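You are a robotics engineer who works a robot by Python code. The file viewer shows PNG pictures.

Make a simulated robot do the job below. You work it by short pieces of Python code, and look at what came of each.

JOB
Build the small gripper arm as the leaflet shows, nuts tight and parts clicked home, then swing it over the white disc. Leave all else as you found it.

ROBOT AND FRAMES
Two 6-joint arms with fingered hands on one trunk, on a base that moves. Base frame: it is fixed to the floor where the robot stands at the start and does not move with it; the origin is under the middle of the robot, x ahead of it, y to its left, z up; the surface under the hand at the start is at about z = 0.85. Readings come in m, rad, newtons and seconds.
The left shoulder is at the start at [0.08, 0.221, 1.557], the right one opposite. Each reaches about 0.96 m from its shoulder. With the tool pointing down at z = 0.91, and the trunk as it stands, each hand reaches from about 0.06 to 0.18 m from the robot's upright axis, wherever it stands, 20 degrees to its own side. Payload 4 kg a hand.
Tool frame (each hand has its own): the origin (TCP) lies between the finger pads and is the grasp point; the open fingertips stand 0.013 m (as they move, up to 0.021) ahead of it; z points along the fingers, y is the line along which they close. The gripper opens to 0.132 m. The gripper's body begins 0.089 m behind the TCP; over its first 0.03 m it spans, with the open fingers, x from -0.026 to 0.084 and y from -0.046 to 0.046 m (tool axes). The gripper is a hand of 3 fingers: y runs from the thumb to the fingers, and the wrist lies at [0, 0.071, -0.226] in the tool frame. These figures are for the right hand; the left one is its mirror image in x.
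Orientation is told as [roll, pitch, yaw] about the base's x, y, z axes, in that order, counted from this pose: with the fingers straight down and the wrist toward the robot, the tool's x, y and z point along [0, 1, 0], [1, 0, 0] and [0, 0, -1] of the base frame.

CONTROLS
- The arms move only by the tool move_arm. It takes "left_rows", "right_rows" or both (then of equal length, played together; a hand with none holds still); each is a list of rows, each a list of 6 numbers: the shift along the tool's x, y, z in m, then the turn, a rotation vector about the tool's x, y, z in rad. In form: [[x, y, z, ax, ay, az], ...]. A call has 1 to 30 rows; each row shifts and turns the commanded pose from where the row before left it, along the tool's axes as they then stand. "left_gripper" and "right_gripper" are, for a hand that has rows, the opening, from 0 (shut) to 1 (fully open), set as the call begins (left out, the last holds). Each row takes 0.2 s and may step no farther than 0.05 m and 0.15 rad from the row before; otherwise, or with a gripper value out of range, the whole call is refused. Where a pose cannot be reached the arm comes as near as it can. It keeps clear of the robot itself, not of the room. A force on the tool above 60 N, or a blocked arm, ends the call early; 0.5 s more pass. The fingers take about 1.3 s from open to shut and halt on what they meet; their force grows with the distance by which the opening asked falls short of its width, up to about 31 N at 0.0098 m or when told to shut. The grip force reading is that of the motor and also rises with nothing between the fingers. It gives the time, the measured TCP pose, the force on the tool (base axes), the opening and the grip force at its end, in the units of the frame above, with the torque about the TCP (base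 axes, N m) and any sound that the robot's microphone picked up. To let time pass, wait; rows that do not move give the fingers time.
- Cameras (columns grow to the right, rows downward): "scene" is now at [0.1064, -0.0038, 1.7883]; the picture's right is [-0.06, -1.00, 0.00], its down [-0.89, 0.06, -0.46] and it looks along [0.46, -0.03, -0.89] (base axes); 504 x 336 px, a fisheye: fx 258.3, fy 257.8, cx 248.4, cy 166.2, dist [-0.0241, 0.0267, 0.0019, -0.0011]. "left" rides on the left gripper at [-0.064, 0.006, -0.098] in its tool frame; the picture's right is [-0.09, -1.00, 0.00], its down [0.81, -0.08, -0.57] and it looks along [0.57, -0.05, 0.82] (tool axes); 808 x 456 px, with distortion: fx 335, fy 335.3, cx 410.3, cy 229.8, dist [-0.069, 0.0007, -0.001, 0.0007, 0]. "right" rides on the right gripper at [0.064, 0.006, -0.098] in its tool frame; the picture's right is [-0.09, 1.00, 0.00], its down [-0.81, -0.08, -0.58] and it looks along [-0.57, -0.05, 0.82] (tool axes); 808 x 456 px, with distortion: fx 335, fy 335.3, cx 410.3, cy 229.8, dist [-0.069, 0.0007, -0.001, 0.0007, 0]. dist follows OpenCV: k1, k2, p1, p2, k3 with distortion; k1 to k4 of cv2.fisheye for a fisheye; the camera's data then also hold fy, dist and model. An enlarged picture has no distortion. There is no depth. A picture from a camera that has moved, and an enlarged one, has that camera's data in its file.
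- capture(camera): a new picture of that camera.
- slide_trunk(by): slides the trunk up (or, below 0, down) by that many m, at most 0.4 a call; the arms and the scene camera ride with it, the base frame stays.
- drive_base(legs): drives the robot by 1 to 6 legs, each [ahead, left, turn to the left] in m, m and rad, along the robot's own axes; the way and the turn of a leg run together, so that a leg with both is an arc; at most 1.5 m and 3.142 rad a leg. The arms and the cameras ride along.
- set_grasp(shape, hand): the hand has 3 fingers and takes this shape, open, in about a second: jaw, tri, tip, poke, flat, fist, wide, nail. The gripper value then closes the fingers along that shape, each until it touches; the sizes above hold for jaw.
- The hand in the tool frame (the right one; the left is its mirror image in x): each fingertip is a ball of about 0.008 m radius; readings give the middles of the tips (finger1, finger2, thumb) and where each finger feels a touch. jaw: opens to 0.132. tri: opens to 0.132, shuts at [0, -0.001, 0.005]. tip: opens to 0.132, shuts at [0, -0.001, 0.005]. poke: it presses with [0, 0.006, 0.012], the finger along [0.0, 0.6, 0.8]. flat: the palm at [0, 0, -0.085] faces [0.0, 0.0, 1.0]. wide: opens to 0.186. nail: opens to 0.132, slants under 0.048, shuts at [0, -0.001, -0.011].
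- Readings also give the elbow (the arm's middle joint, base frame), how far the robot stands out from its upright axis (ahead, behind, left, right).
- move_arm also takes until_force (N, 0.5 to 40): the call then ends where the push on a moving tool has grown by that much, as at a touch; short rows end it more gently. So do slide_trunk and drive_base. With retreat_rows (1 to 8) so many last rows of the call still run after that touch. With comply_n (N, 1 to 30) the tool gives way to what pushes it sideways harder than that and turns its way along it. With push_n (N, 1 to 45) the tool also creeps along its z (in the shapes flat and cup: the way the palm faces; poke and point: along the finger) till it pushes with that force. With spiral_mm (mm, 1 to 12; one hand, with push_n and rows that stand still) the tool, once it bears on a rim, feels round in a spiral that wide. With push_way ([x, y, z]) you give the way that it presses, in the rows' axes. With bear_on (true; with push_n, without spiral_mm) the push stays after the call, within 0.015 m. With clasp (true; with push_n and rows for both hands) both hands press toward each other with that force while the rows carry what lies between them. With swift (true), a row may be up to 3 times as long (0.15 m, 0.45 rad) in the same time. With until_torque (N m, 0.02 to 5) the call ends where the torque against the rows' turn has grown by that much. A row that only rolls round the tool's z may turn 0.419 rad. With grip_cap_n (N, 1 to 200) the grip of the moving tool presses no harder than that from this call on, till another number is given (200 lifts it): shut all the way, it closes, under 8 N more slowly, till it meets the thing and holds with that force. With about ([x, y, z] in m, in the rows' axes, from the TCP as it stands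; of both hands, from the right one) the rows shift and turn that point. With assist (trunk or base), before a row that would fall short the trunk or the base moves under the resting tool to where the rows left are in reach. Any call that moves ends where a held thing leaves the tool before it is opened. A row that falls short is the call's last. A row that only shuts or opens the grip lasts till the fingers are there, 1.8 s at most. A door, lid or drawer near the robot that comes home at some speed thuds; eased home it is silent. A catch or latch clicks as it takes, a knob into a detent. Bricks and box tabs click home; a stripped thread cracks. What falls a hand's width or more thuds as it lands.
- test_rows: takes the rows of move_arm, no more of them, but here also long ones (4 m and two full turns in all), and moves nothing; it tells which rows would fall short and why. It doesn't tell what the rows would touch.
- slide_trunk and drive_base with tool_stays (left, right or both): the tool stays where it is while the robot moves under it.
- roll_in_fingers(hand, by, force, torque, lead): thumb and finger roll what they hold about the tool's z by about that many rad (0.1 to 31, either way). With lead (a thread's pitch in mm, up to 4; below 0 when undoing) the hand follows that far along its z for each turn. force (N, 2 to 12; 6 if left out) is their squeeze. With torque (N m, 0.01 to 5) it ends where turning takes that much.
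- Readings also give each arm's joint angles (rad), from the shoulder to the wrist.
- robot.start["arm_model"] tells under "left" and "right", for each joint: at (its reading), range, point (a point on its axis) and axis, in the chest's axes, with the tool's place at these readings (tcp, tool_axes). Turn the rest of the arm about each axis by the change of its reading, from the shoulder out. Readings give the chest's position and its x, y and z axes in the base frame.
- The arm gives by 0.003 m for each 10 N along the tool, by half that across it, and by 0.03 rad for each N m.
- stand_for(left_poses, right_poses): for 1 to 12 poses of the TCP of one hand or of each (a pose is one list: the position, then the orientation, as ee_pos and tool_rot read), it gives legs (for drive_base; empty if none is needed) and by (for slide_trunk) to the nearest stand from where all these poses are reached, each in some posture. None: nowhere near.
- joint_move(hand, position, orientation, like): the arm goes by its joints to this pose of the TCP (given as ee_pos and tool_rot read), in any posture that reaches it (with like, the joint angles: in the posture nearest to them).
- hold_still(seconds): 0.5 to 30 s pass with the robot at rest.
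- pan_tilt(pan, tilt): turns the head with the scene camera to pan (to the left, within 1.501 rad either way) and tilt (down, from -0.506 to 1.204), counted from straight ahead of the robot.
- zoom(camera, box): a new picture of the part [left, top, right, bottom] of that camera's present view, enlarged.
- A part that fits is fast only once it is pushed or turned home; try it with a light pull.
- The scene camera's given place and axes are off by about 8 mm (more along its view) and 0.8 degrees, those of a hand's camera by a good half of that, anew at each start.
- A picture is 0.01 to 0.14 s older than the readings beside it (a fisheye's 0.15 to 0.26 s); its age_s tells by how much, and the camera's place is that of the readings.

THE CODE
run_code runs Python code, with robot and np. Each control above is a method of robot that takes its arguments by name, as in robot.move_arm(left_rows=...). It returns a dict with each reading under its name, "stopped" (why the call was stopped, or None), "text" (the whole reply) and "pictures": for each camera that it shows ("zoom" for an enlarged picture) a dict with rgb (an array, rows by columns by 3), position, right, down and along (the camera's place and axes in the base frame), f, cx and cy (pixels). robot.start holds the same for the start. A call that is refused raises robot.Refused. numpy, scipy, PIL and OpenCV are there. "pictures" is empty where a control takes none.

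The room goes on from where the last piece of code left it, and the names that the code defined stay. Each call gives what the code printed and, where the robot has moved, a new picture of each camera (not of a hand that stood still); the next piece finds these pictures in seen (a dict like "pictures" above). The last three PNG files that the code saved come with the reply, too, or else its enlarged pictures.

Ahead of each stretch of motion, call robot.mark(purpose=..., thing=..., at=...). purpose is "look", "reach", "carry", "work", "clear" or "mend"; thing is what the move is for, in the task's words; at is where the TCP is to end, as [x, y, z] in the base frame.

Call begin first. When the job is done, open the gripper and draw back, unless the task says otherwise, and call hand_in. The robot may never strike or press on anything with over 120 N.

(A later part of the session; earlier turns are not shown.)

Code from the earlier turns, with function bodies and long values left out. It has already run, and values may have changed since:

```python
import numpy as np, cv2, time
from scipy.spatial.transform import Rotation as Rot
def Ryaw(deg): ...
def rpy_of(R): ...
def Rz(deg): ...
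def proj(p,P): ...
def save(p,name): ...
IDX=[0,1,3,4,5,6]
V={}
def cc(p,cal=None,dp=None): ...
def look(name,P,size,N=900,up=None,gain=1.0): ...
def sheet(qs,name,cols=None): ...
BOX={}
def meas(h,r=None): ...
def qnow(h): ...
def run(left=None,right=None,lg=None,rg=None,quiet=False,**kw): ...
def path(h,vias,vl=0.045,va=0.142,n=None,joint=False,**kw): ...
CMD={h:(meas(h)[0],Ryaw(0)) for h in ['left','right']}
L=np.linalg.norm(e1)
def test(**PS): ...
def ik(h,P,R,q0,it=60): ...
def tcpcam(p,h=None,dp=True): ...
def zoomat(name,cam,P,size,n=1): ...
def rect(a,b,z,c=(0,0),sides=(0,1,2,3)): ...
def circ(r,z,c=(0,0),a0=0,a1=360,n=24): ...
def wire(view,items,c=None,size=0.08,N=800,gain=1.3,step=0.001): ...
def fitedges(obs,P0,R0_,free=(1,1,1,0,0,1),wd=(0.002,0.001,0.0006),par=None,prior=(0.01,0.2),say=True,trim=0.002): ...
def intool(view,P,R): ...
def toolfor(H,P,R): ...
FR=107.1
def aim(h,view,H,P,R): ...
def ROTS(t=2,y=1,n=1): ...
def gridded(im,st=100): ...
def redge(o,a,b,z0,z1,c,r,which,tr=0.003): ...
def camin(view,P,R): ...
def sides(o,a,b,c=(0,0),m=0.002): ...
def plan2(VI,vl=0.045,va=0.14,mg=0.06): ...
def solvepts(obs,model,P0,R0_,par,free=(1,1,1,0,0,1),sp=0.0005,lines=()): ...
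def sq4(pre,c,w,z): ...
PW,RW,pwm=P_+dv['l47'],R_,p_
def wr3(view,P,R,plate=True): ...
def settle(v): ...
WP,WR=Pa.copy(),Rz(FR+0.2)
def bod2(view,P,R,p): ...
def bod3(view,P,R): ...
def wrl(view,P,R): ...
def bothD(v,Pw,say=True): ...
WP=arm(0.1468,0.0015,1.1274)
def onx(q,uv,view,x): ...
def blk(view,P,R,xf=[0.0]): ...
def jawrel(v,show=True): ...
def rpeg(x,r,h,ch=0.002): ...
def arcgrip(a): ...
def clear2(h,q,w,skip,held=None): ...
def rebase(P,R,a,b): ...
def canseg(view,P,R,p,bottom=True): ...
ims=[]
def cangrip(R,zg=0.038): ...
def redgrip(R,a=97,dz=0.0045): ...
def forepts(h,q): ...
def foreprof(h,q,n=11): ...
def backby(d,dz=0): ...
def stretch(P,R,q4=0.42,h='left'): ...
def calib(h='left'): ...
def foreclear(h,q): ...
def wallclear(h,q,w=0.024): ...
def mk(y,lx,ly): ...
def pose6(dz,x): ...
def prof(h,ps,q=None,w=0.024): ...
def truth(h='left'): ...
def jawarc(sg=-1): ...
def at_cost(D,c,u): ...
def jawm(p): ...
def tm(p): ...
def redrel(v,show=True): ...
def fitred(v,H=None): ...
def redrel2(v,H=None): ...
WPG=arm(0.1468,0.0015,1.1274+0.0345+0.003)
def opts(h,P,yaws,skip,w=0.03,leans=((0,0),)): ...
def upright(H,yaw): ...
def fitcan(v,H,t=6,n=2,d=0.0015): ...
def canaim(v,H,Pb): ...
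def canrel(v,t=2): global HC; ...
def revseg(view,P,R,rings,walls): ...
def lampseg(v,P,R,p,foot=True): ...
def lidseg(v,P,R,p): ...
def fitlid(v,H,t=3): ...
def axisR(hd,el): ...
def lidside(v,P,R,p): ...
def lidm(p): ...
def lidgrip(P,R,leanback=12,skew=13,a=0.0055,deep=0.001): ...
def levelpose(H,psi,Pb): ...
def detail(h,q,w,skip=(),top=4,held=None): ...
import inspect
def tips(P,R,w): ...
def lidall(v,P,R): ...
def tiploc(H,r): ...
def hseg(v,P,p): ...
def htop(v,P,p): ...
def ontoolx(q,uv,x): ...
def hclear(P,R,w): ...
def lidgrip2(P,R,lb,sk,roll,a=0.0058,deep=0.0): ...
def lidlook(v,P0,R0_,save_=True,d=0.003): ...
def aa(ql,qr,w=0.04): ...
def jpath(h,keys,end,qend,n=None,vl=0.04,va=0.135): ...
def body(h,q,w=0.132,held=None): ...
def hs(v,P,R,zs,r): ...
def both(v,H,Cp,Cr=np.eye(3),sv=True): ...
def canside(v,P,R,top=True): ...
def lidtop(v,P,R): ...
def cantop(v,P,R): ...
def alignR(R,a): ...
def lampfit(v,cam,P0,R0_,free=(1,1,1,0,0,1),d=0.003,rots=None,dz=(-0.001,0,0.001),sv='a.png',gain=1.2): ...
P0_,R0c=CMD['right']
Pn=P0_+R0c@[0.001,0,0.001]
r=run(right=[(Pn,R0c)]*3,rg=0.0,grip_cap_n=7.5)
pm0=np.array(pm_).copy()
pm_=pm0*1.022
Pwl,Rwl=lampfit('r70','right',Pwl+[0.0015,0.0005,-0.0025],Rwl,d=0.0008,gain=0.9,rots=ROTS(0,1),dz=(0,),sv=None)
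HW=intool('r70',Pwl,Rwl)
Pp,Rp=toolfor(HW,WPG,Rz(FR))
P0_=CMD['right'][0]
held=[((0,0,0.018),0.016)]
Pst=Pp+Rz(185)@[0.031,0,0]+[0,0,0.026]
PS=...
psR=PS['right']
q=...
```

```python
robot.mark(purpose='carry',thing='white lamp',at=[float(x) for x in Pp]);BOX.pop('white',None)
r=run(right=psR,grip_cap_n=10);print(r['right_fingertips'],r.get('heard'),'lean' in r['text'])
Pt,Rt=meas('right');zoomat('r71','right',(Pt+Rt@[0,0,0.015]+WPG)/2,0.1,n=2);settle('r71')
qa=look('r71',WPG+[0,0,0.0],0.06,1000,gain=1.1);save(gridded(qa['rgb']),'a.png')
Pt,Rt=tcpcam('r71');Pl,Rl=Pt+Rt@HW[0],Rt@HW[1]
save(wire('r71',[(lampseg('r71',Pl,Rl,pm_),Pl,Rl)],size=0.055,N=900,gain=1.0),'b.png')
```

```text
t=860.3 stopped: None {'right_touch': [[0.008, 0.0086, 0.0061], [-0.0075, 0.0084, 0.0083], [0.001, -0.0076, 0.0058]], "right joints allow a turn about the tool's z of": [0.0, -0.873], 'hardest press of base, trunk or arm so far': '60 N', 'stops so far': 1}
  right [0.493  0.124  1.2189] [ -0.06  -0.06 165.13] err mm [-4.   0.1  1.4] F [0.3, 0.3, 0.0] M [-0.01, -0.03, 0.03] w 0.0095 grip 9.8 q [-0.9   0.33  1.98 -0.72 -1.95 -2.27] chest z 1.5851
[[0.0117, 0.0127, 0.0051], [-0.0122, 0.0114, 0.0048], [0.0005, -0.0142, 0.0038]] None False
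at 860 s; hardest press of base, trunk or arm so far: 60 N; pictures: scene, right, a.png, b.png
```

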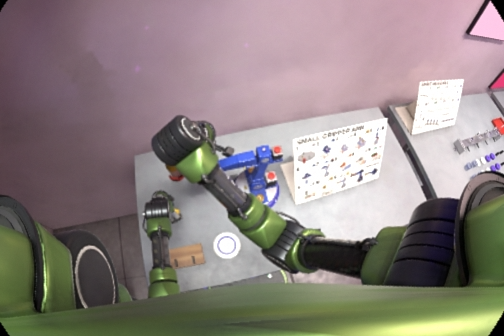

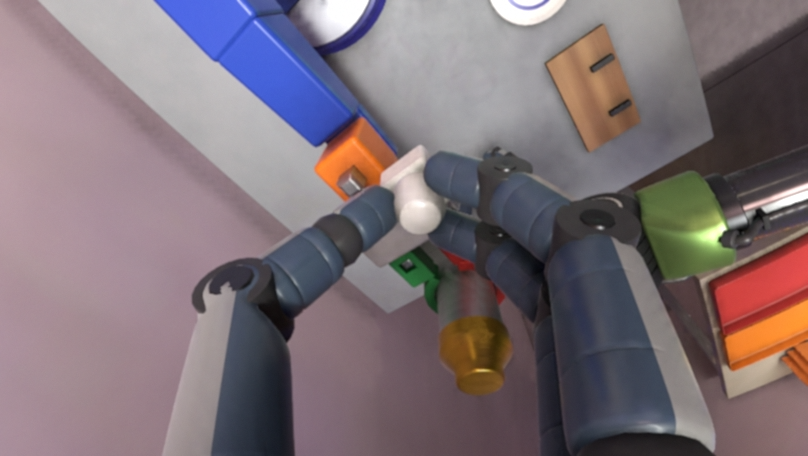

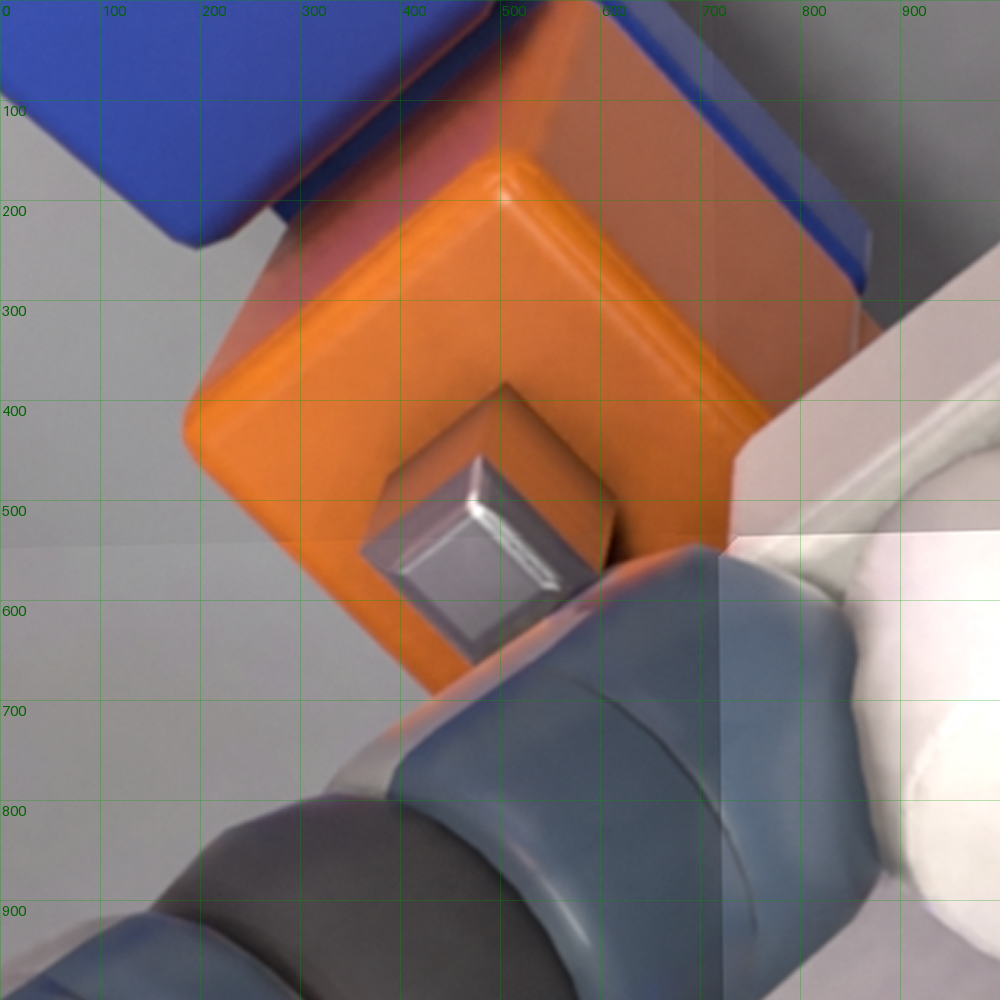

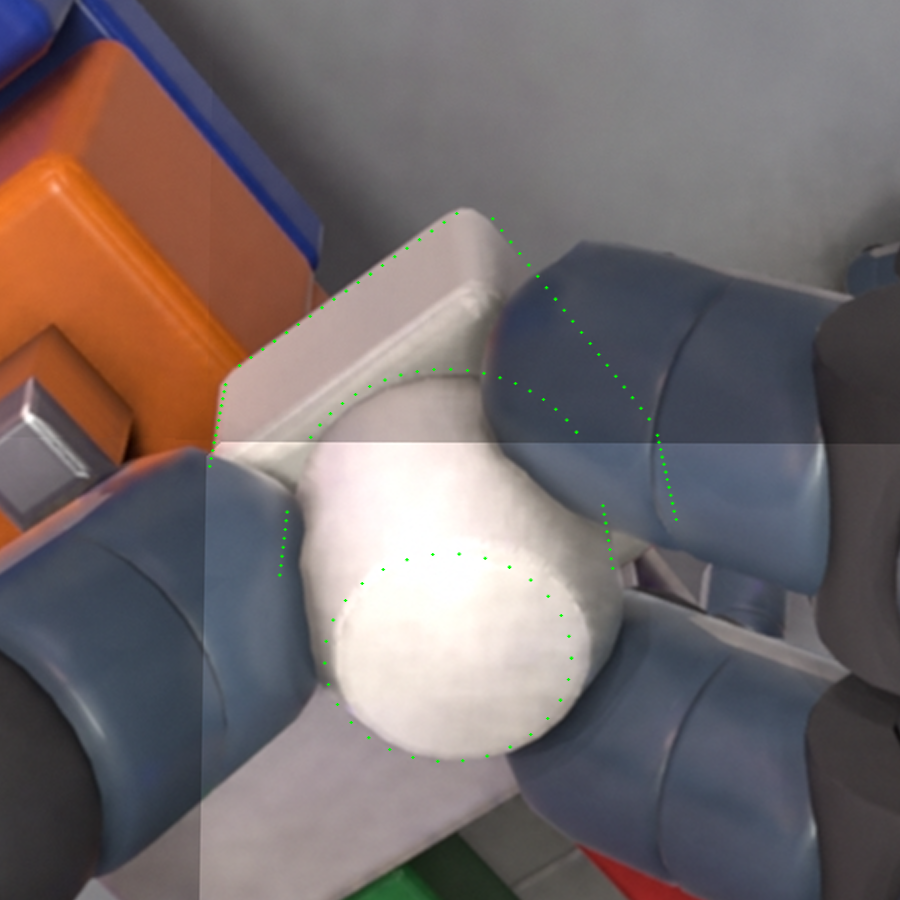

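```python
def pegmodel(p):
    w,hs,wt,ht=0.0101,0.0096,0.0066+p[0],0.0117+p[1];M={};M.update(sq4('f',(0,0),w,0));M.update(sq4('s',(0,0),w,hs));M.update(sq4('t',(0,0),wt,ht));return M
obs=[(qa,'fBL',(506,382)),(qa,'fBR',(387,477)),(qa,'fFL',(616,500)),(qa,'sBL',(480,456)),(qa,'sBR',(361,550)),(qa,'sFL',(597,574)),(qa,'tBL',(476,505)),(qa,'tBR',(399,574)),(qa,'tFL',(558,587))]
Ppg,Rpg,pp_,_=solvepts(obs,pegmodel,WPG.copy(),Rz(FR),[0,0],free=(1,1,0,0,0,1),sp=1e-6)
Ppg2,_,_,_=solvepts(obs,pegmodel,WPG.copy(),Rz(FR),[0,0],free=(1,1,1,0,0,1),sp=1e-6)
def wblock(v,P,R):
    o=camin(v,P,R);m=lambda s,u:s[0]+(s[1]-s[0])*u
    t3,v3,v1=redge(o,0.030,0.030,-0.0344,0,(0,0),0.002,['t3','v3','v1']);return [(m(t3,0),m(t3,.8)),(m(v3,.55),m(v3,1))]
print(camin('r71',Ppg,Rpg))
def pegall(): return rect(0.0101,0.0101,0,sides=(1,2))+rect(0.0101,0.0101,0.0096)+rect(0.0066,0.0066,0.0117)
def lampheld(v,P,R,hand='right'):
    w,h1,Rc_,h2,Rt_,h3=pm_;o=camin(v,P,R);vis=sides(o,w,w);a=np.degrees(np.arctan2(o[1],o[0]))
    S=redge(o,w,w,0,h1,(0,0),0.0012,['b%d'%k for k in vis]+['v%d'%k for k in range(4) if (k in vis)!=((k-1)%4 in vis)])
    S+=circ(Rc_,h1,a0=a-60,a1=a+60,n=12)+circ(Rt_+0.0001,h3-0.0002,a0=a+120,a1=a+240,n=12)
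    b=np.degrees(np.arccos(Rc_/np.hypot(o[0],o[1])))
    for s in(1,-1):t=np.radians(a+s*b);S.append(((Rc_*np.cos(t),Rc_*np.sin(t),0.022),(Rc_*np.cos(t),Rc_*np.sin(t),0.026)))
    # drop what the fingertips hide
    Pt,Rt=tcpcam(v);oc=cc(v)['position'];T=[Pt+Rt@np.array(t) for t in V[v]['rd'][hand+'_fingertips']];B=[]
    for t,s in zip(T,(1,1,-1)):B+=[t+Rt@np.array([0,s*0.8*u,-0.6*u]) for u in(0,0.005,0.01,0.015,0.02)]
    out=[]
    for a_,b_ in S:
        a_,b_=np.array(a_),np.array(b_);n=max(1,int(np.linalg.norm(b_-a_)/0.0025))
        for i in range(n):
            p,q=a_+(b_-a_)*i/n,a_+(b_-a_)*(i+1)/n;X=P+R@((p+q)/2);d=X-oc;L=np.linalg.norm(d);d/=L
            if all(((c-oc)@d>L+0.003) or np.linalg.norm(np.cross(c-oc,d))>0.0092 for c in B):out.append((p,q))
    return out
def heldfit(v,H,hand='right',xc=0.0003,say=True):
    Pt,Rt=tcpcam(v);P,R=Pt+Rt@H[0],Rt@H[1];oc=cc(v)['position']
    for k in range(4):
        P,R,_=fitedges([(v,lampheld(v,P,R,hand))],P,R,free=(1,1,1,1,1,1),wd=(0.0009,0.0005) if k==0 else (0.0004,),say=False,prior=(0.002,0.08))
        g=Rt.T@(P+R[:,2]*0.0215-Pt);d=Rt.T@(P+R[:,2]*0.015-oc);d/=np.linalg.norm(d)
        if k==3 and say:print('free fit: axis at 21.5',g)
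        P=P+Rt@d*((xc-g[0])/d[0])*(1 if k<3 else 0.7)
    Hn=intool(v,P,R)
    if say:print(v,'lamp',P,Rot.from_matrix(R).as_euler('xyz',degrees=True).round(2),'in tool',Hn[0],'axis',Hn[1][:,2].round(3))
    return P,R
Pl,Rl=heldfit('r71',HW)
sheet([wire('r71',[(lampheld('r71',Pl,Rl),Pl,Rl)],c=Pl+[0,0,0.015],size=0.045,N=750,gain=0.8),wire('r71',[(pegall()+wblock('r71',Ppg,Rpg),Ppg,Rpg)],c=Ppg,size=0.045,N=750,gain=1.0)],'a.png')
```

```text
pose [0.5262 0.1257 1.1649] [  0.     0.   107.86] par [ 0.   -0.26] sd [0.07 0.07 9.63 0.13 0.19] views {'r71': array([ 0.,  0., -0.])} res px 7.3
pose [0.5282 0.1278 1.1595] [  0.     0.   107.36] par [0.25 0.07] sd [0.43 0.49 1.19 7.02 0.16 0.19] views {'r71': array([0., 0., 0.])} res px 7.1
[-0.0414  0.0692  0.1533]
free fit: axis at 21.5 [0.0002 0.0015 0.0058]
r71 lamp [0.4927 0.1245 1.1902] [ -1.57   1.85 107.52] in tool [0.0005 0.0006 0.0271] axis [-0.012  0.041 -0.999]
at 860 s; hardest press of base, trunk or arm so far: 60 N; pictures: a.png
```

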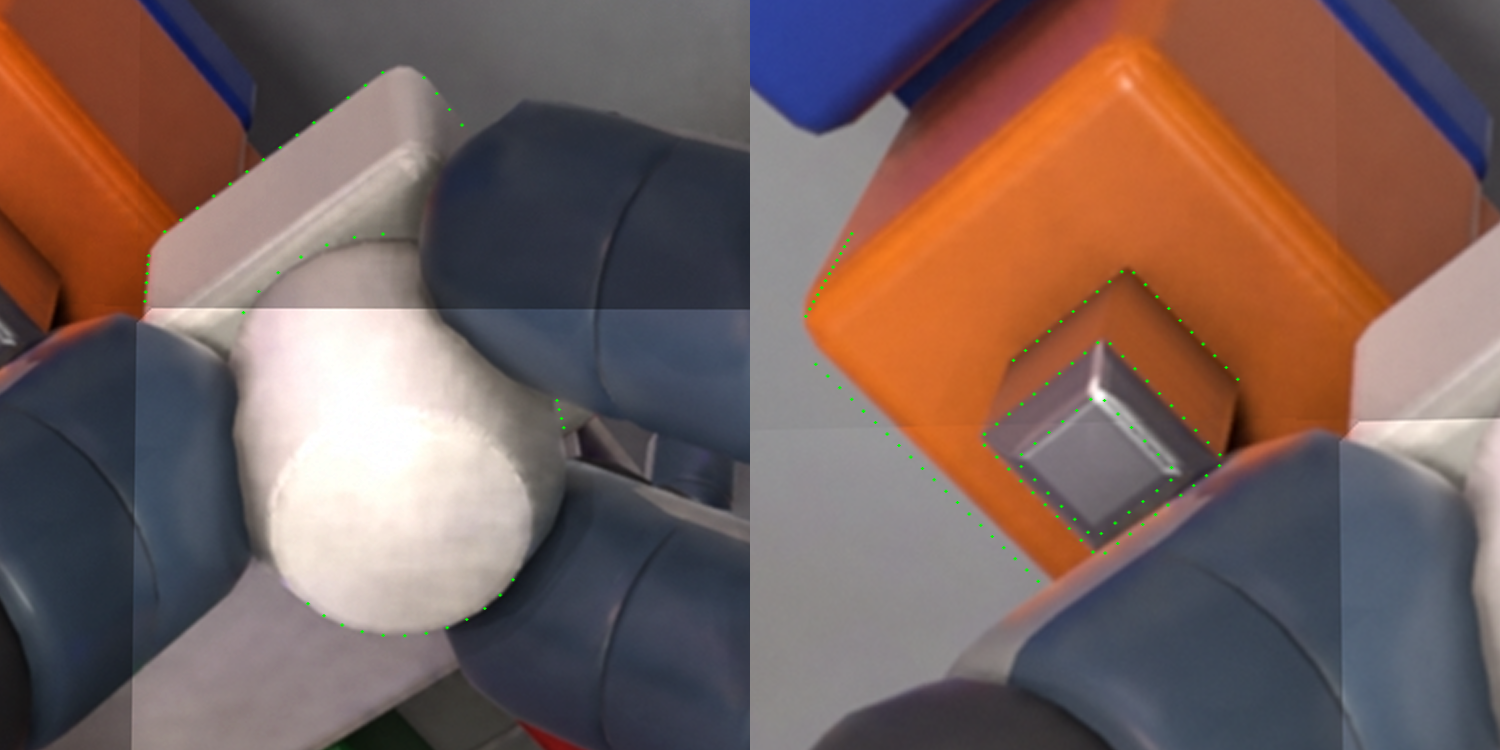

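```python
def wblock(v,P,R,p=(0.0344,0.0101,0.002),part=1.0):
    hW,w,r_=p;o=camin(v,P,R);m=lambda s,u:s[0]+(s[1]-s[0])*u
    t3,v3,b1=redge(o,0.030,0.030,-hW,0,(0,0),r_,['t3','v3','b1'])
    return [(m(t3,0),m(t3,.75)),(m(v3,.5),m(v3,1)),(m(b1,.15),m(b1,1)),((-0.013,0.015,-r_),(0.009,0.015,-r_)),((-0.015,-0.013,-r_),(-0.015,0.013,-r_))]
def pegs(w): return rect(w,w,0,sides=(1,2))+rect(w,w,0.0096,sides=(1,2,3))
print(np.round(wblock('r71',Ppg,Rpg),4))
for z in (1.1649,1.162,1.1595):
    P0_=Ppg+(Ppg2-Ppg)*(1.1649-z)/(1.1649-1.1595)
    P_,R_,pa=fitedges([('r71',lambda p:wblock('r71',P0_,Rpg,(0.0344,p[0],p[1]))[:2]+wblock('r71',P0_,Rpg,(0.0344,p[0],p[1]))[3:]+pegs(p[0]))],P0_,Rz(107.3),free=(1,1,1,0,0,1),par=[0.01,0.002],wd=(0.0009,0.0005,0.0004),trim=0.001)
save(wire('r71',[(wblock('r71',P_,R_,(0.0344,pa[0],pa[1]))+pegs(pa[0]),P_,R_)],c=P_-[0,0,0.008],size=0.06,N=1100,gain=1.0),'a.png')
```

```text
[[[-0.013  -0.0148 -0.0011]
  [ 0.0065 -0.0148 -0.0011]]

 [[-0.0149 -0.0137 -0.0172]
  [-0.0149 -0.0137 -0.002 ]]

 [[ 0.0091  0.0149 -0.033 ]
  [-0.013   0.0149 -0.033 ]]

 [[-0.013   0.015  -0.002 ]
  [ 0.009   0.015  -0.002 ]]

 [[-0.015  -0.013  -0.002 ]
  [-0.015   0.013  -0.002 ]]]
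fit [0.5279 0.1261 1.1611] rpy [  0.     0.   106.79] par [10.28  3.29] rms mm 0.05
fit [0.5273 0.1258 1.1615] rpy [  0.     0.   107.32] par [8.79 2.31] rms mm 0.07
fit [0.5277 0.1271 1.1611] rpy [  0.    0.  107.1] par [10.22  3.63] rms mm 0.05
at 860 s; hardest press of base, trunk or arm so far: 60 N; pictures: a.png
```

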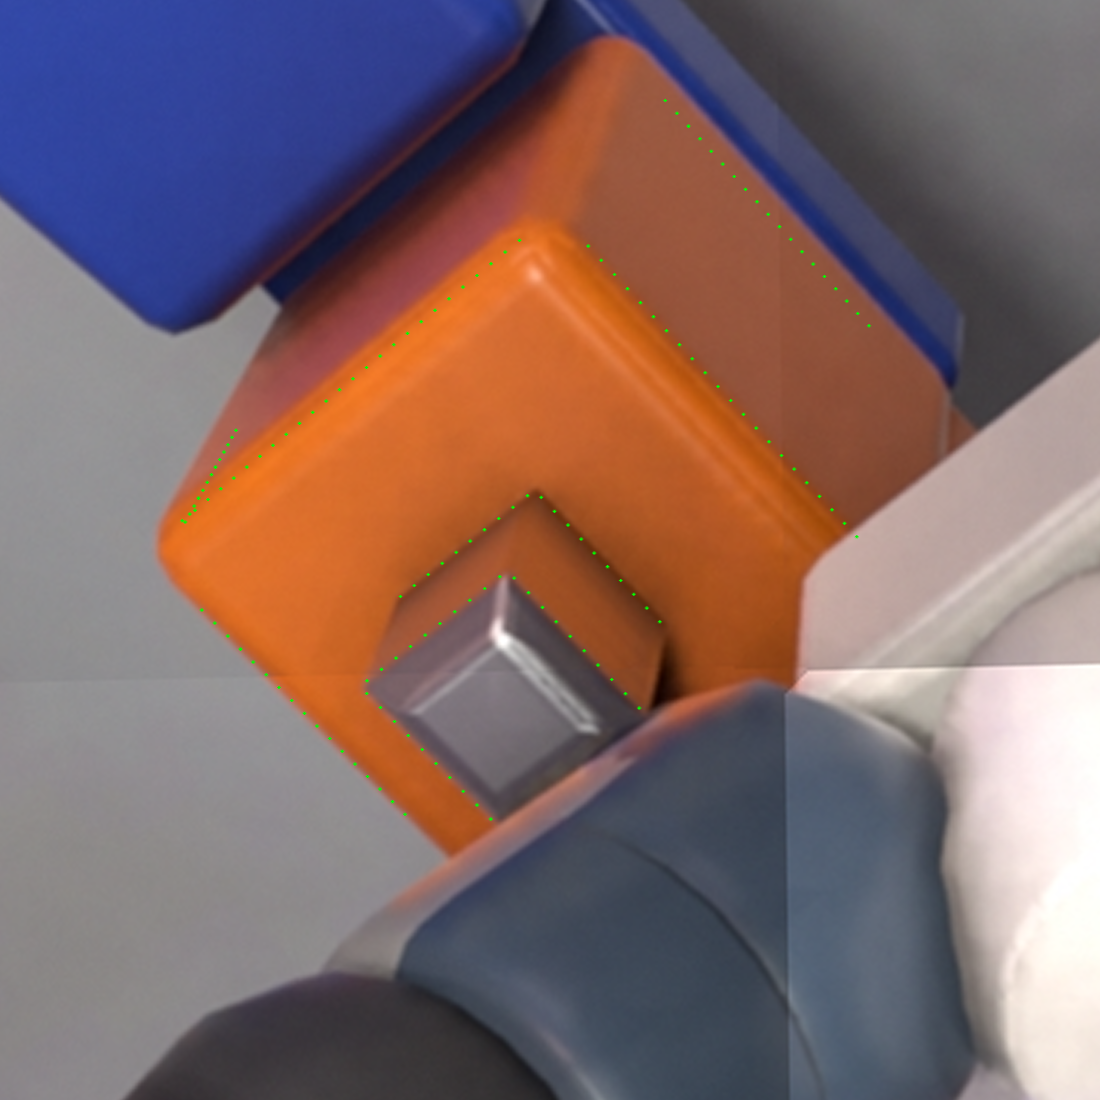

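```python
def seenin(P,t0=0):
    out=[]
    for k,v in V.items():
        if v['rd']['clock']<t0:continue
        p=cc(k);d=np.asarray(P)-p['position']
        if d@p['along']<0.02:continue
        u=proj(p,P);H,W=p['rgb'].shape[:2]
        if 0<u[0]<W and 0<u[1]<H and p['rgb'][int(u[1]),int(u[0])].sum()>0:out.append((k,round(v['rd']['clock']),round(float(np.linalg.norm(d)),3),round(float(np.degrees(np.arctan2(-d[1],-d[0])))),round(float(np.degrees(np.arcsin(-d[2]/np.linalg.norm(d)))))))
    return out
L=seenin(WPG+[0,0,0.005],480);print(L)
L2=[l for l in L if l[2]<0.35][-16:]
ims=[]
for l in L2:
    q=wire(l[0],[(pegall(),WPG,Rz(FR))],c=WPG,size=0.045,N=350,gain=1.2,step=0.0015);im=q['rgb'].copy();cv2.putText(im,str(l),(3,16),0,0.45,(0,255,255),1);ims.append(im)
sheet(ims,'a.png',4)
```

```text
Traceback (most recent call last):
  File "code415", line 10, in <module>
    L=seenin(WPG+[0,0,0.005],480);print(L)
  File "code415", line 4, in seenin
    if v['rd']['clock']<t0:continue
       ~^^^^^^
KeyError: 'rd'
at 860 s; hardest press of base, trunk or arm so far: 60 N; pictures: none, as the robot has not moved
```

```python
def seenin(P,t0=0):
    out=[]
    for k,v in V.items():
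        if 'rd' not in v or v['rd']['clock']<t0:continue
        p=cc(k);d=np.asarray(P)-p['position']
        if d@p['along']<0.02:continue
        u=proj(p,P);H,W=p['rgb'].shape[:2]
        if 0<u[0]<W and 0<u[1]<H and p['rgb'][int(u[1]),int(u[0])].sum()>0:out.append((k,round(v['rd']['clock']),round(float(np.linalg.norm(d)),3),round(float(np.degrees(np.arctan2(-d[1],-d[0])))),round(float(np.degrees(np.arcsin(-d[2]/np.linalg.norm(d)))))))
    return out
L=seenin(WPG+[0,0,0.005],480);print(L)
L2=[l for l in L if l[2]<0.35][-16:]
ims=[]
for l in L2:
    q=wire(l[0],[(pegall(),WPG,Rz(FR))],c=WPG,size=0.045,N=350,gain=1.2,step=0.0015);im=q['rgb'].copy();cv2.putText(im,str(l),(3,16),0,0.45,(0,255,255),1);ims.append(im)
sheet(ims,'a.png',4)
```

```text
[('t2', 585, 0.71, -153, 68), ('s4', 494, 0.722, -164, 52), ('s5', 522, 0.795, -164, 56), ('s6', 582, 0.795, -164, 56), ('s7', 624, 0.784, -164, 55), ('s8', 627, 0.782, -164, 55), ('l49', 670, 0.121, 135, 56), ('l50', 672, 0.113, 114, 54), ('l51', 674, 0.102, 114, 49), ('l52', 676, 0.099, 114, 47), ('s9', 678, 0.781, -164, 55), ('l53', 680, 0.142, 114, 62), ('l58', 698, 0.165, 101, 45), ('l59', 700, 0.149, 101, 47), ('l60', 702, 0.146, 101, 45), ('l61', 703, 0.145, 101, 44), ('l62', 707, 0.135, 102, 40), ('s10', 725, 0.721, -159, 63), ('r35', 747, 0.423, -55, 25), ('s11', 747, 0.704, -150, 71), ('r36', 749, 0.421, -55, 26), ('r38', 770, 0.379, -76, 28), ('s13', 785, 0.76, -160, 61), ('s14', 804, 0.761, -160, 61), ('s16', 817, 0.761, -160, 61), ('s17', 834, 0.761, -160, 61), ('r61', 834, 0.17, 163, 35), ('r62', 835, 0.161, 164, 30), ('s18', 835, 0.76, -160, 61), ('r63', 838, 0.155, 164, 27), ('s19', 840, 0.761, -160, 61), ('r71', 860, 0.169, -131, 61)]
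at 860 s; hardest press of base, trunk or arm so far: 60 N; pictures: a.png
```

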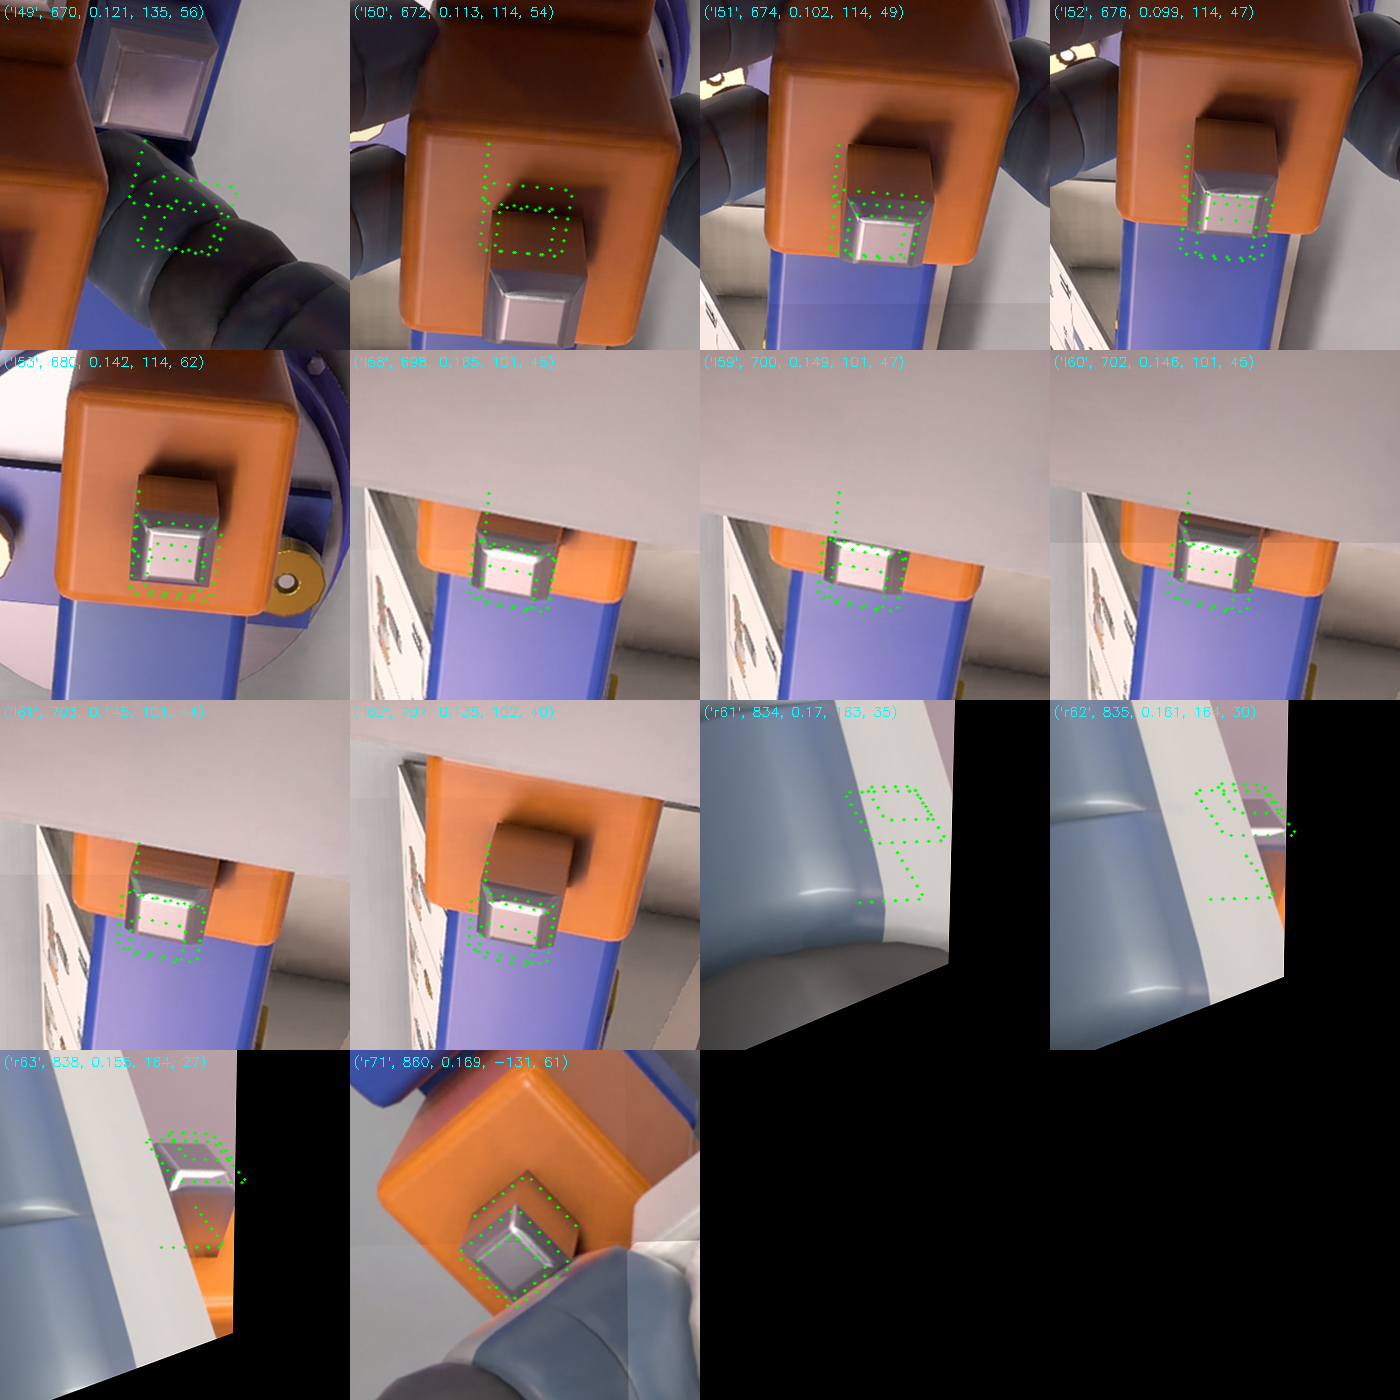

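```python
qb=look('r63',WPG+[0,0,0.005],0.03,1000,gain=1.2);save(gridded(qb['rgb']),'a.png')
M=pegmodel([0,0]);print({k:proj(qb,WPG+Rz(FR)@np.array(v)).round(0) for k,v in M.items()})
```

```text
{'fFL': array([373., 734.]), 'fFR': array([245., 548.]), 'fBR': array([532., 550.]), 'fBL': array([669., 731.]), 'sFL': array([460., 455.]), 'sFR': array([324., 277.]), 'sBR': array([616., 288.]), 'sBL': array([762., 460.]), 'tFL': array([508., 361.]), 'tFR': array([417., 247.]), 'tBR': array([610., 255.]), 'tBL': array([705., 367.])}
at 860 s; hardest press of base, trunk or arm so far: 60 N; pictures: a.png
```

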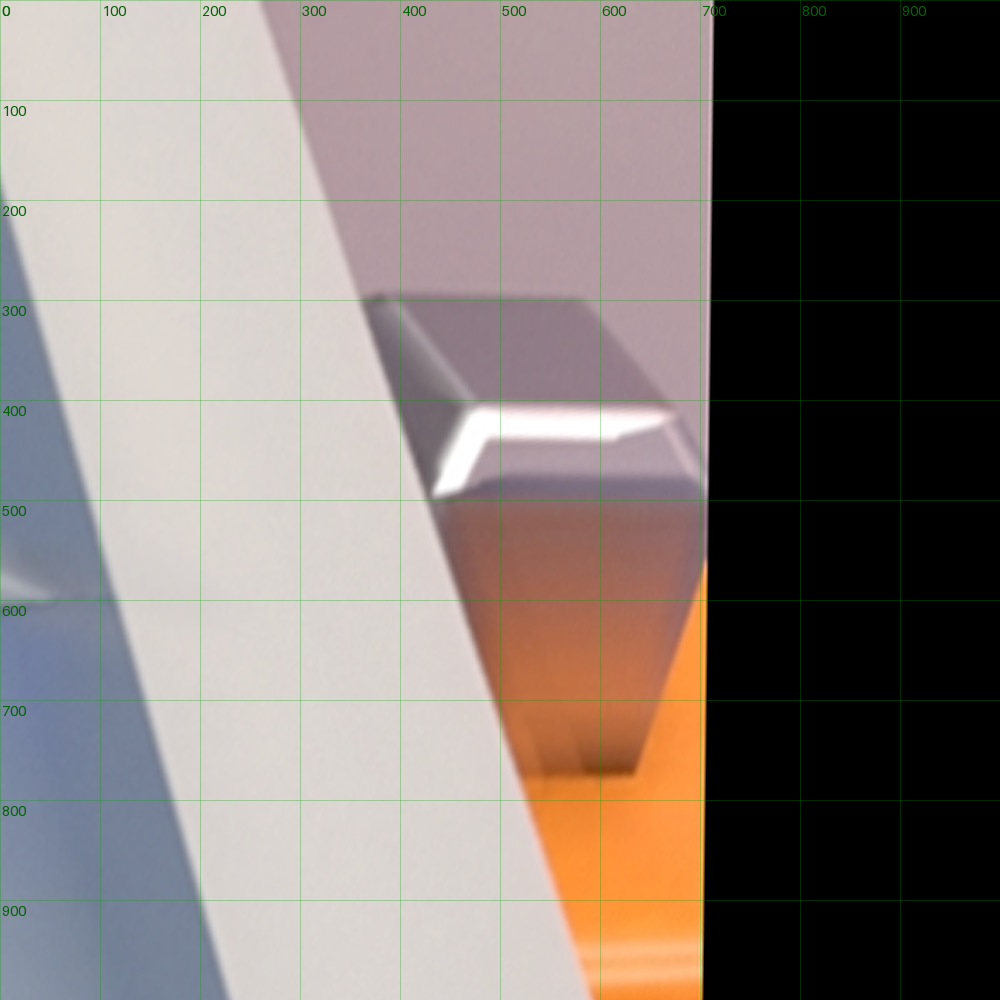

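```python
def pegmodel(p):
    w,hs,wt,ht=0.0101+p[2],0.0096+p[3],0.0066+p[0],0.0117+p[1];M={};M.update(sq4('f',(0,0),w,0));M.update(sq4('s',(0,0),w,hs));M.update(sq4('t',(0,0),wt,ht));return M
obs2=obs+[(qb,'fBL',(636,775)),(qb,'sFL',(432,499)),(qb,'tFL',(478,404)),(qb,'tBL',(677,411)),(qb,'tBR',(583,298)),(qb,'tFR',(387,293))]
Ppg,Rpg,pp_,dv=solvepts(obs2,pegmodel,WPG.copy(),Rz(FR),[0,0,0,0],free=(1,1,1,0,0,1),sp=0.0005)
Ppg_v=Ppg+dv['r71'];print(Ppg_v)
```

```text
pose [0.5269 0.1266 1.1629] [  0.     0.   107.17] par [ 0.07  0.16 -0.2   0.14] sd [0.61 0.38 0.73 4.36 0.06 0.09 0.08 0.09] views {'r63': array([-0.12,  0.08,  0.25]), 'r71': array([ 0.12, -0.08, -0.25])} res px 7.2
[0.527  0.1265 1.1626]
at 860 s; hardest press of base, trunk or arm so far: 60 N; pictures: none, as the robot has not moved
```

```python
def blk(p): return [((-0.012,p[0],-0.0022),(0.007,p[0],-0.0022)),((-p[1],-0.012,-0.0022),(-p[1],0.012,-0.0022))]
_,_,pb=fitedges([('r71',blk)],Ppg_v,Rpg,free=(0,0,0,0,0,0),par=[0.0155,0.0155],wd=(0.0012,0.0006,0.0004),trim=0.001)
HW=intool('r71',Pl,Rl)
Pc_t,Rc_t=aim('right','r71',HW,Ppg_v+[0,0,0.0145],Rpg)
print(Pc_t,np.degrees(rpy_of(Rc_t)),ik('right',Pc_t,Rc_t,qnow('right'))[1:])
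P0_=CMD['right'][0]
ps=path('right',[(P0_+(Pc_t-P0_)*[0.75,0.75,0.45],Rc_t),(Pc_t,Rc_t)],vl=0.008)
r=run(right=ps,until_force=3)
Pt,Rt=meas('right');zoomat('r72','right',Pt+Rt@[0.005,0,0.025],0.075,n=1);settle('r72')
Pl,Rl=heldfit('r72',HW)
Pp2,Rp2,_=fitedges([('r72',blk(pb))],Ppg_v,Rpg,free=(1,1,0,0,0,0),wd=(0.0015,0.0007,0.0004),trim=0.001)
print('peg - lamp, model axes',Rz(-FR)@(Pp2-Pl)*1000)
sheet([wire('r71',[(blk(pb),Ppg_v,Rpg)],c=Ppg_v,size=0.05,N=750,gain=1.0),wire('r72',[(lampheld('r72',Pl,Rl),Pl,Rl),(blk(pb),Pp2,Rp2)],c=Pl+[0,0,0.002],size=0.06,N=750,gain=0.9)],'a.png')
```

```text
fit [0.527  0.1265 1.1626] rpy [  0.     0.   107.17] par [15.13 16.04] rms mm 0.01
[0.5323 0.1253 1.2044] [ -0.6038  -2.0641 164.7737] (np.True_, np.float64(0.13324663601220554))
t=862.6 stopped: None {'right_touch': [[0.0079, 0.0085, 0.0058], [-0.0069, 0.0081, 0.0073], [0.0009, -0.0078, 0.0053]], "right joints allow a turn about the tool's z of": [0.175, -0.873], 'hardest press of base, trunk or arm so far': '60 N', 'stops so far': 1}
  right [0.531  0.1251 1.2042] [ -0.46  -2.01 164.95] err mm [-1.3 -0.2 -0.2] F [-0.1, -0.4, -0.4] M [0.02, 0.04, 0.0] w 0.0095 grip 10.1 q [-0.82  0.36  1.89 -0.64 -1.88 -2.27] chest z 1.5851
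free fit: axis at 21.5 [0.0005 0.0016 0.0054]
r72 lamp [0.5289 0.1261 1.1764] [  0.01   0.36 107.74] in tool [0.0006 0.0008 0.0272] axis [-0.012  0.036 -0.999]
fit [0.5278 0.1274 1.1626] rpy [  0.     0.   107.17] par [] rms mm 0.02
peg - lamp, model axes [  1.5435   0.6399 -13.8218]
at 863 s; hardest press of base, trunk or arm so far: 60 N; pictures: scene, right, a.png
```

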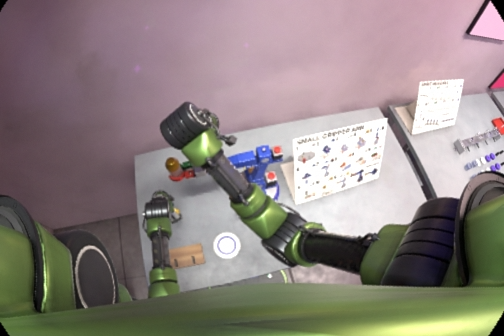

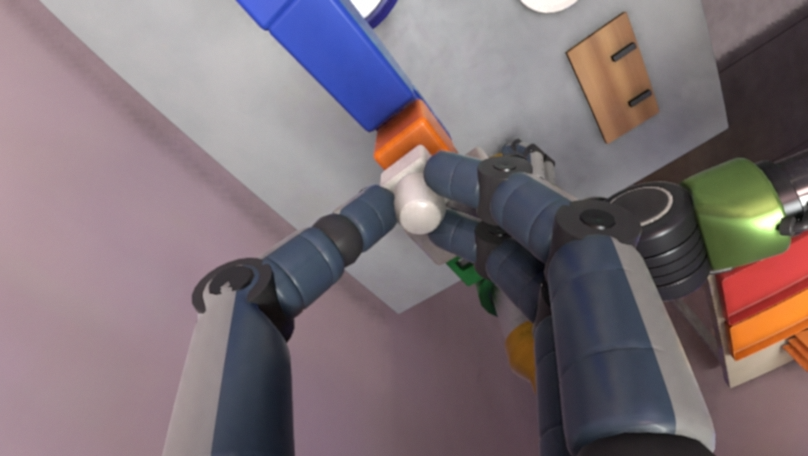

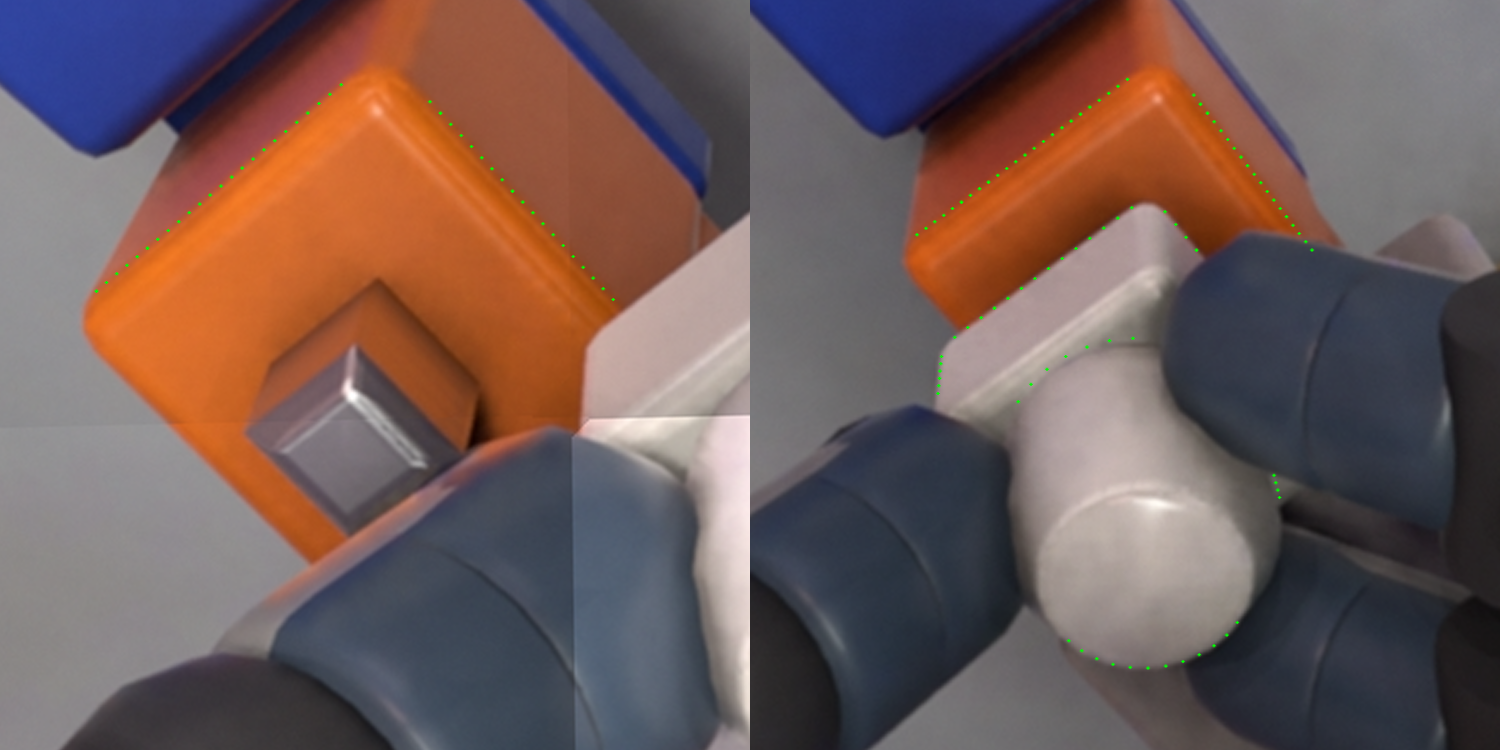

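```python
robot.mark(purpose='work',thing='white lamp',at=[float(x) for x in CMD['right'][0]-[0,0,0.014]])
HW=intool('r72',Pl,Rl);P0_,R0c=CMD['right'];d=Rz(FR)@[0.0013,0.001,0];Rn=Rz(-0.5)@R0c
ps=[(P0_+d,Rn),(P0_+d+[0,0,-0.0005],Rn)]+[(P0_+d+[0,0,-0.0005-0.0013*(i+1)],Rn) for i in range(11)]
r=run(right=ps,until_force=3);print(r.get('heard'))
def lampcheck(v):
    Pt,Rt=meas('right');zoomat(v,'right',Pt+Rt@[0.005,0,0.025],0.075,n=1);settle(v)
    Pl,Rl=heldfit(v,HW)
    Pp2,Rp2,_=fitedges([(v,blk(pb))],Ppg_v,Rpg,free=(1,1,0,0,0,0),wd=(0.0015,0.0007,0.0004),trim=0.001)
    print('peg - lamp, model axes',Rz(-FR)@(Pp2-Pl)*1000)
    save(wire(v,[(lampheld(v,Pl,Rl),Pl,Rl),(blk(pb),Pp2,Rp2)],c=Pl+[0,0,0.002],size=0.06,N=900,gain=0.9),'a.png');return Pl,Rl
Pl,Rl=lampcheck('r73')
```

```text
t=866.0 stopped: stopped in row 13 (right hand): the force on the tool changed by as much as was asked; the commanded pose now lies on the row's line, as far along as the tool got {'right_touch': [[0.008, 0.0085, 0.006], [-0.0076, 0.0094, 0.0104], [0.0009, -0.0081, 0.004]], "right joints allow a turn about the tool's z of": [0.175, -0.873], 'heard': 'snap', 'hardest press of base, trunk or arm so far': '60 N', 'stops so far': 1, 'stopped in row 13 (right hand)': "the force on the tool changed by as much as was asked; the commanded pose now lies on the row's line, as far along as the tool got"}
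  right [0.5293 0.1257 1.1916] [ -0.46  -1.89 164.55] err mm [-1.7 -0.6  2. ] F [0.4, -1.2, -1.5] M [0.06, 0.04, 0.0] w 0.009 grip 9.8 q [-0.82  0.34  1.87 -0.64 -1.86 -2.24] chest z 1.5851
snap
free fit: axis at 21.5 [0.0007 0.0014 0.0056]
r73 lamp [0.5281 0.1271 1.1634] [ -0.49  -0.3  107.07] in tool [0.0004 0.0006 0.0276] axis [ 0.004  0.038 -0.999]
fit [0.5283 0.1273 1.1626] rpy [  0.     0.   107.17] par [] rms mm 0.01
peg - lamp, model axes [ 0.1464 -0.2682 -0.7915]
at 866 s; hardest press of base, trunk or arm so far: 60 N; pictures: scene, right, a.png
```

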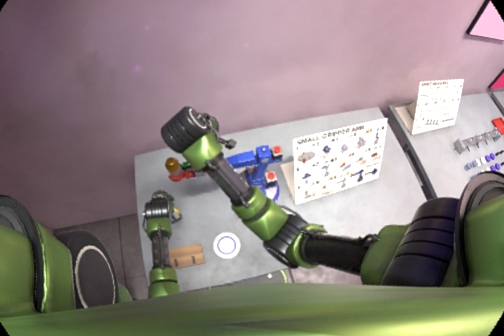

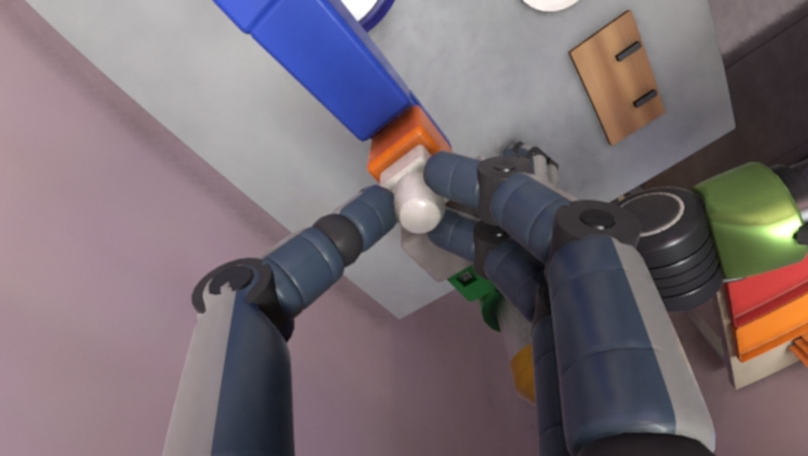

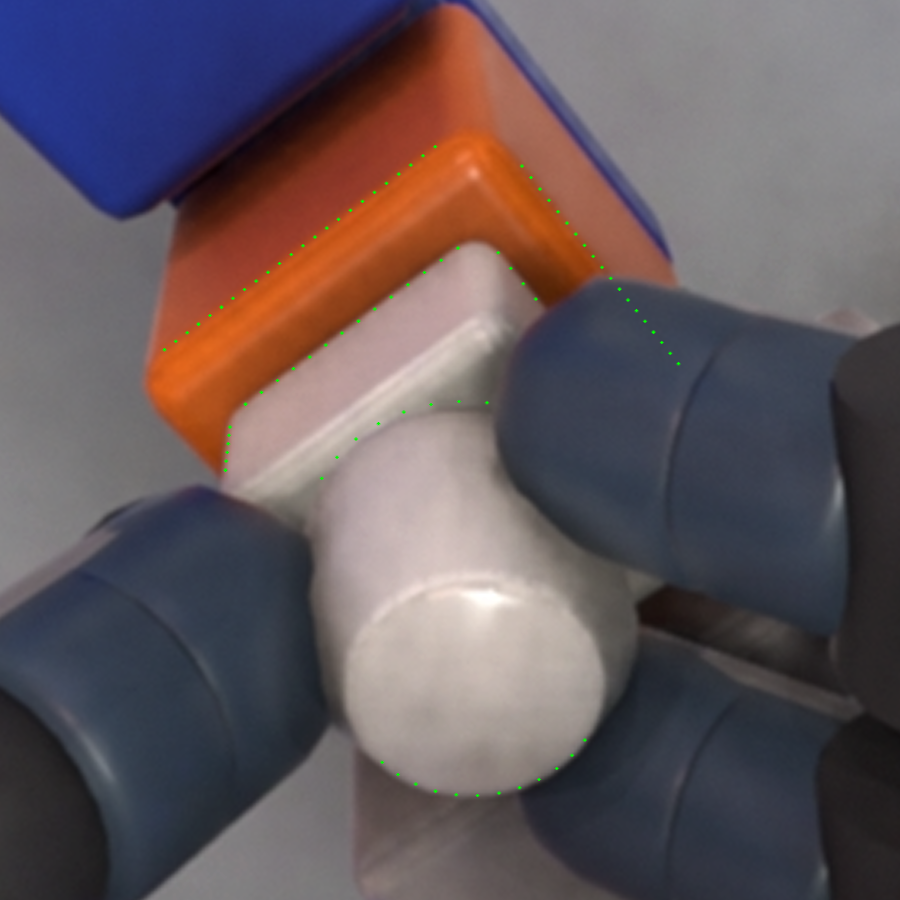

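```python
P0_,R0c=CMD['right'];CMD['right']=(np.r_[P0_[:2],1.1918],R0c);P0_=CMD['right'][0]
r=run(right=[(P0_+[0,0,0.0012],R0c),(P0_+[0,0,0.0025],R0c)]+[(P0_+[0,0,0.0025],R0c)]*2);print(r.get('heard'),r.get('right_mean force'))
Pl,Rl=lampcheck('r74')
```

```text
t=866.8 stopped: None {'left_mean force': [0.23, 0.05, -0.29], 'right_mean force': [-0.61, -0.76, -4.66], 'right_touch': [[0.0081, 0.0086, 0.0046], [-0.007, 0.0081, 0.0088], [0.0009, -0.007, 0.0032]], "right joints allow a turn about the tool's z of": [0.175, -0.873], 'hardest press of base, trunk or arm so far': '60 N', 'stops so far': 1}
  right [0.5298 0.1254 1.192 ] [ -0.46  -1.89 164.55] err mm [-1.2 -0.9 -2.3] F [0.1, -1.1, -5.3] M [0.06, -0.03, 0.02] w 0.0091 grip 9.6 q [-0.82  0.34  1.87 -0.64 -1.86 -2.24] chest z 1.5861
None [-0.61, -0.76, -4.66]
free fit: axis at 21.5 [0.0009 0.0014 0.0056]
r74 lamp [0.5282 0.1265 1.1637] [ -0.49  -0.77 106.96] in tool [0.0003 0.0006 0.0279] axis [ 0.01   0.036 -0.999]
fit [0.5284 0.1268 1.1626] rpy [  0.     0.   107.17] par [] rms mm 0.01
peg - lamp, model axes [ 0.2002 -0.2558 -1.1341]
at 867 s; hardest press of base, trunk or arm so far: 60 N; pictures: scene, a.png
```

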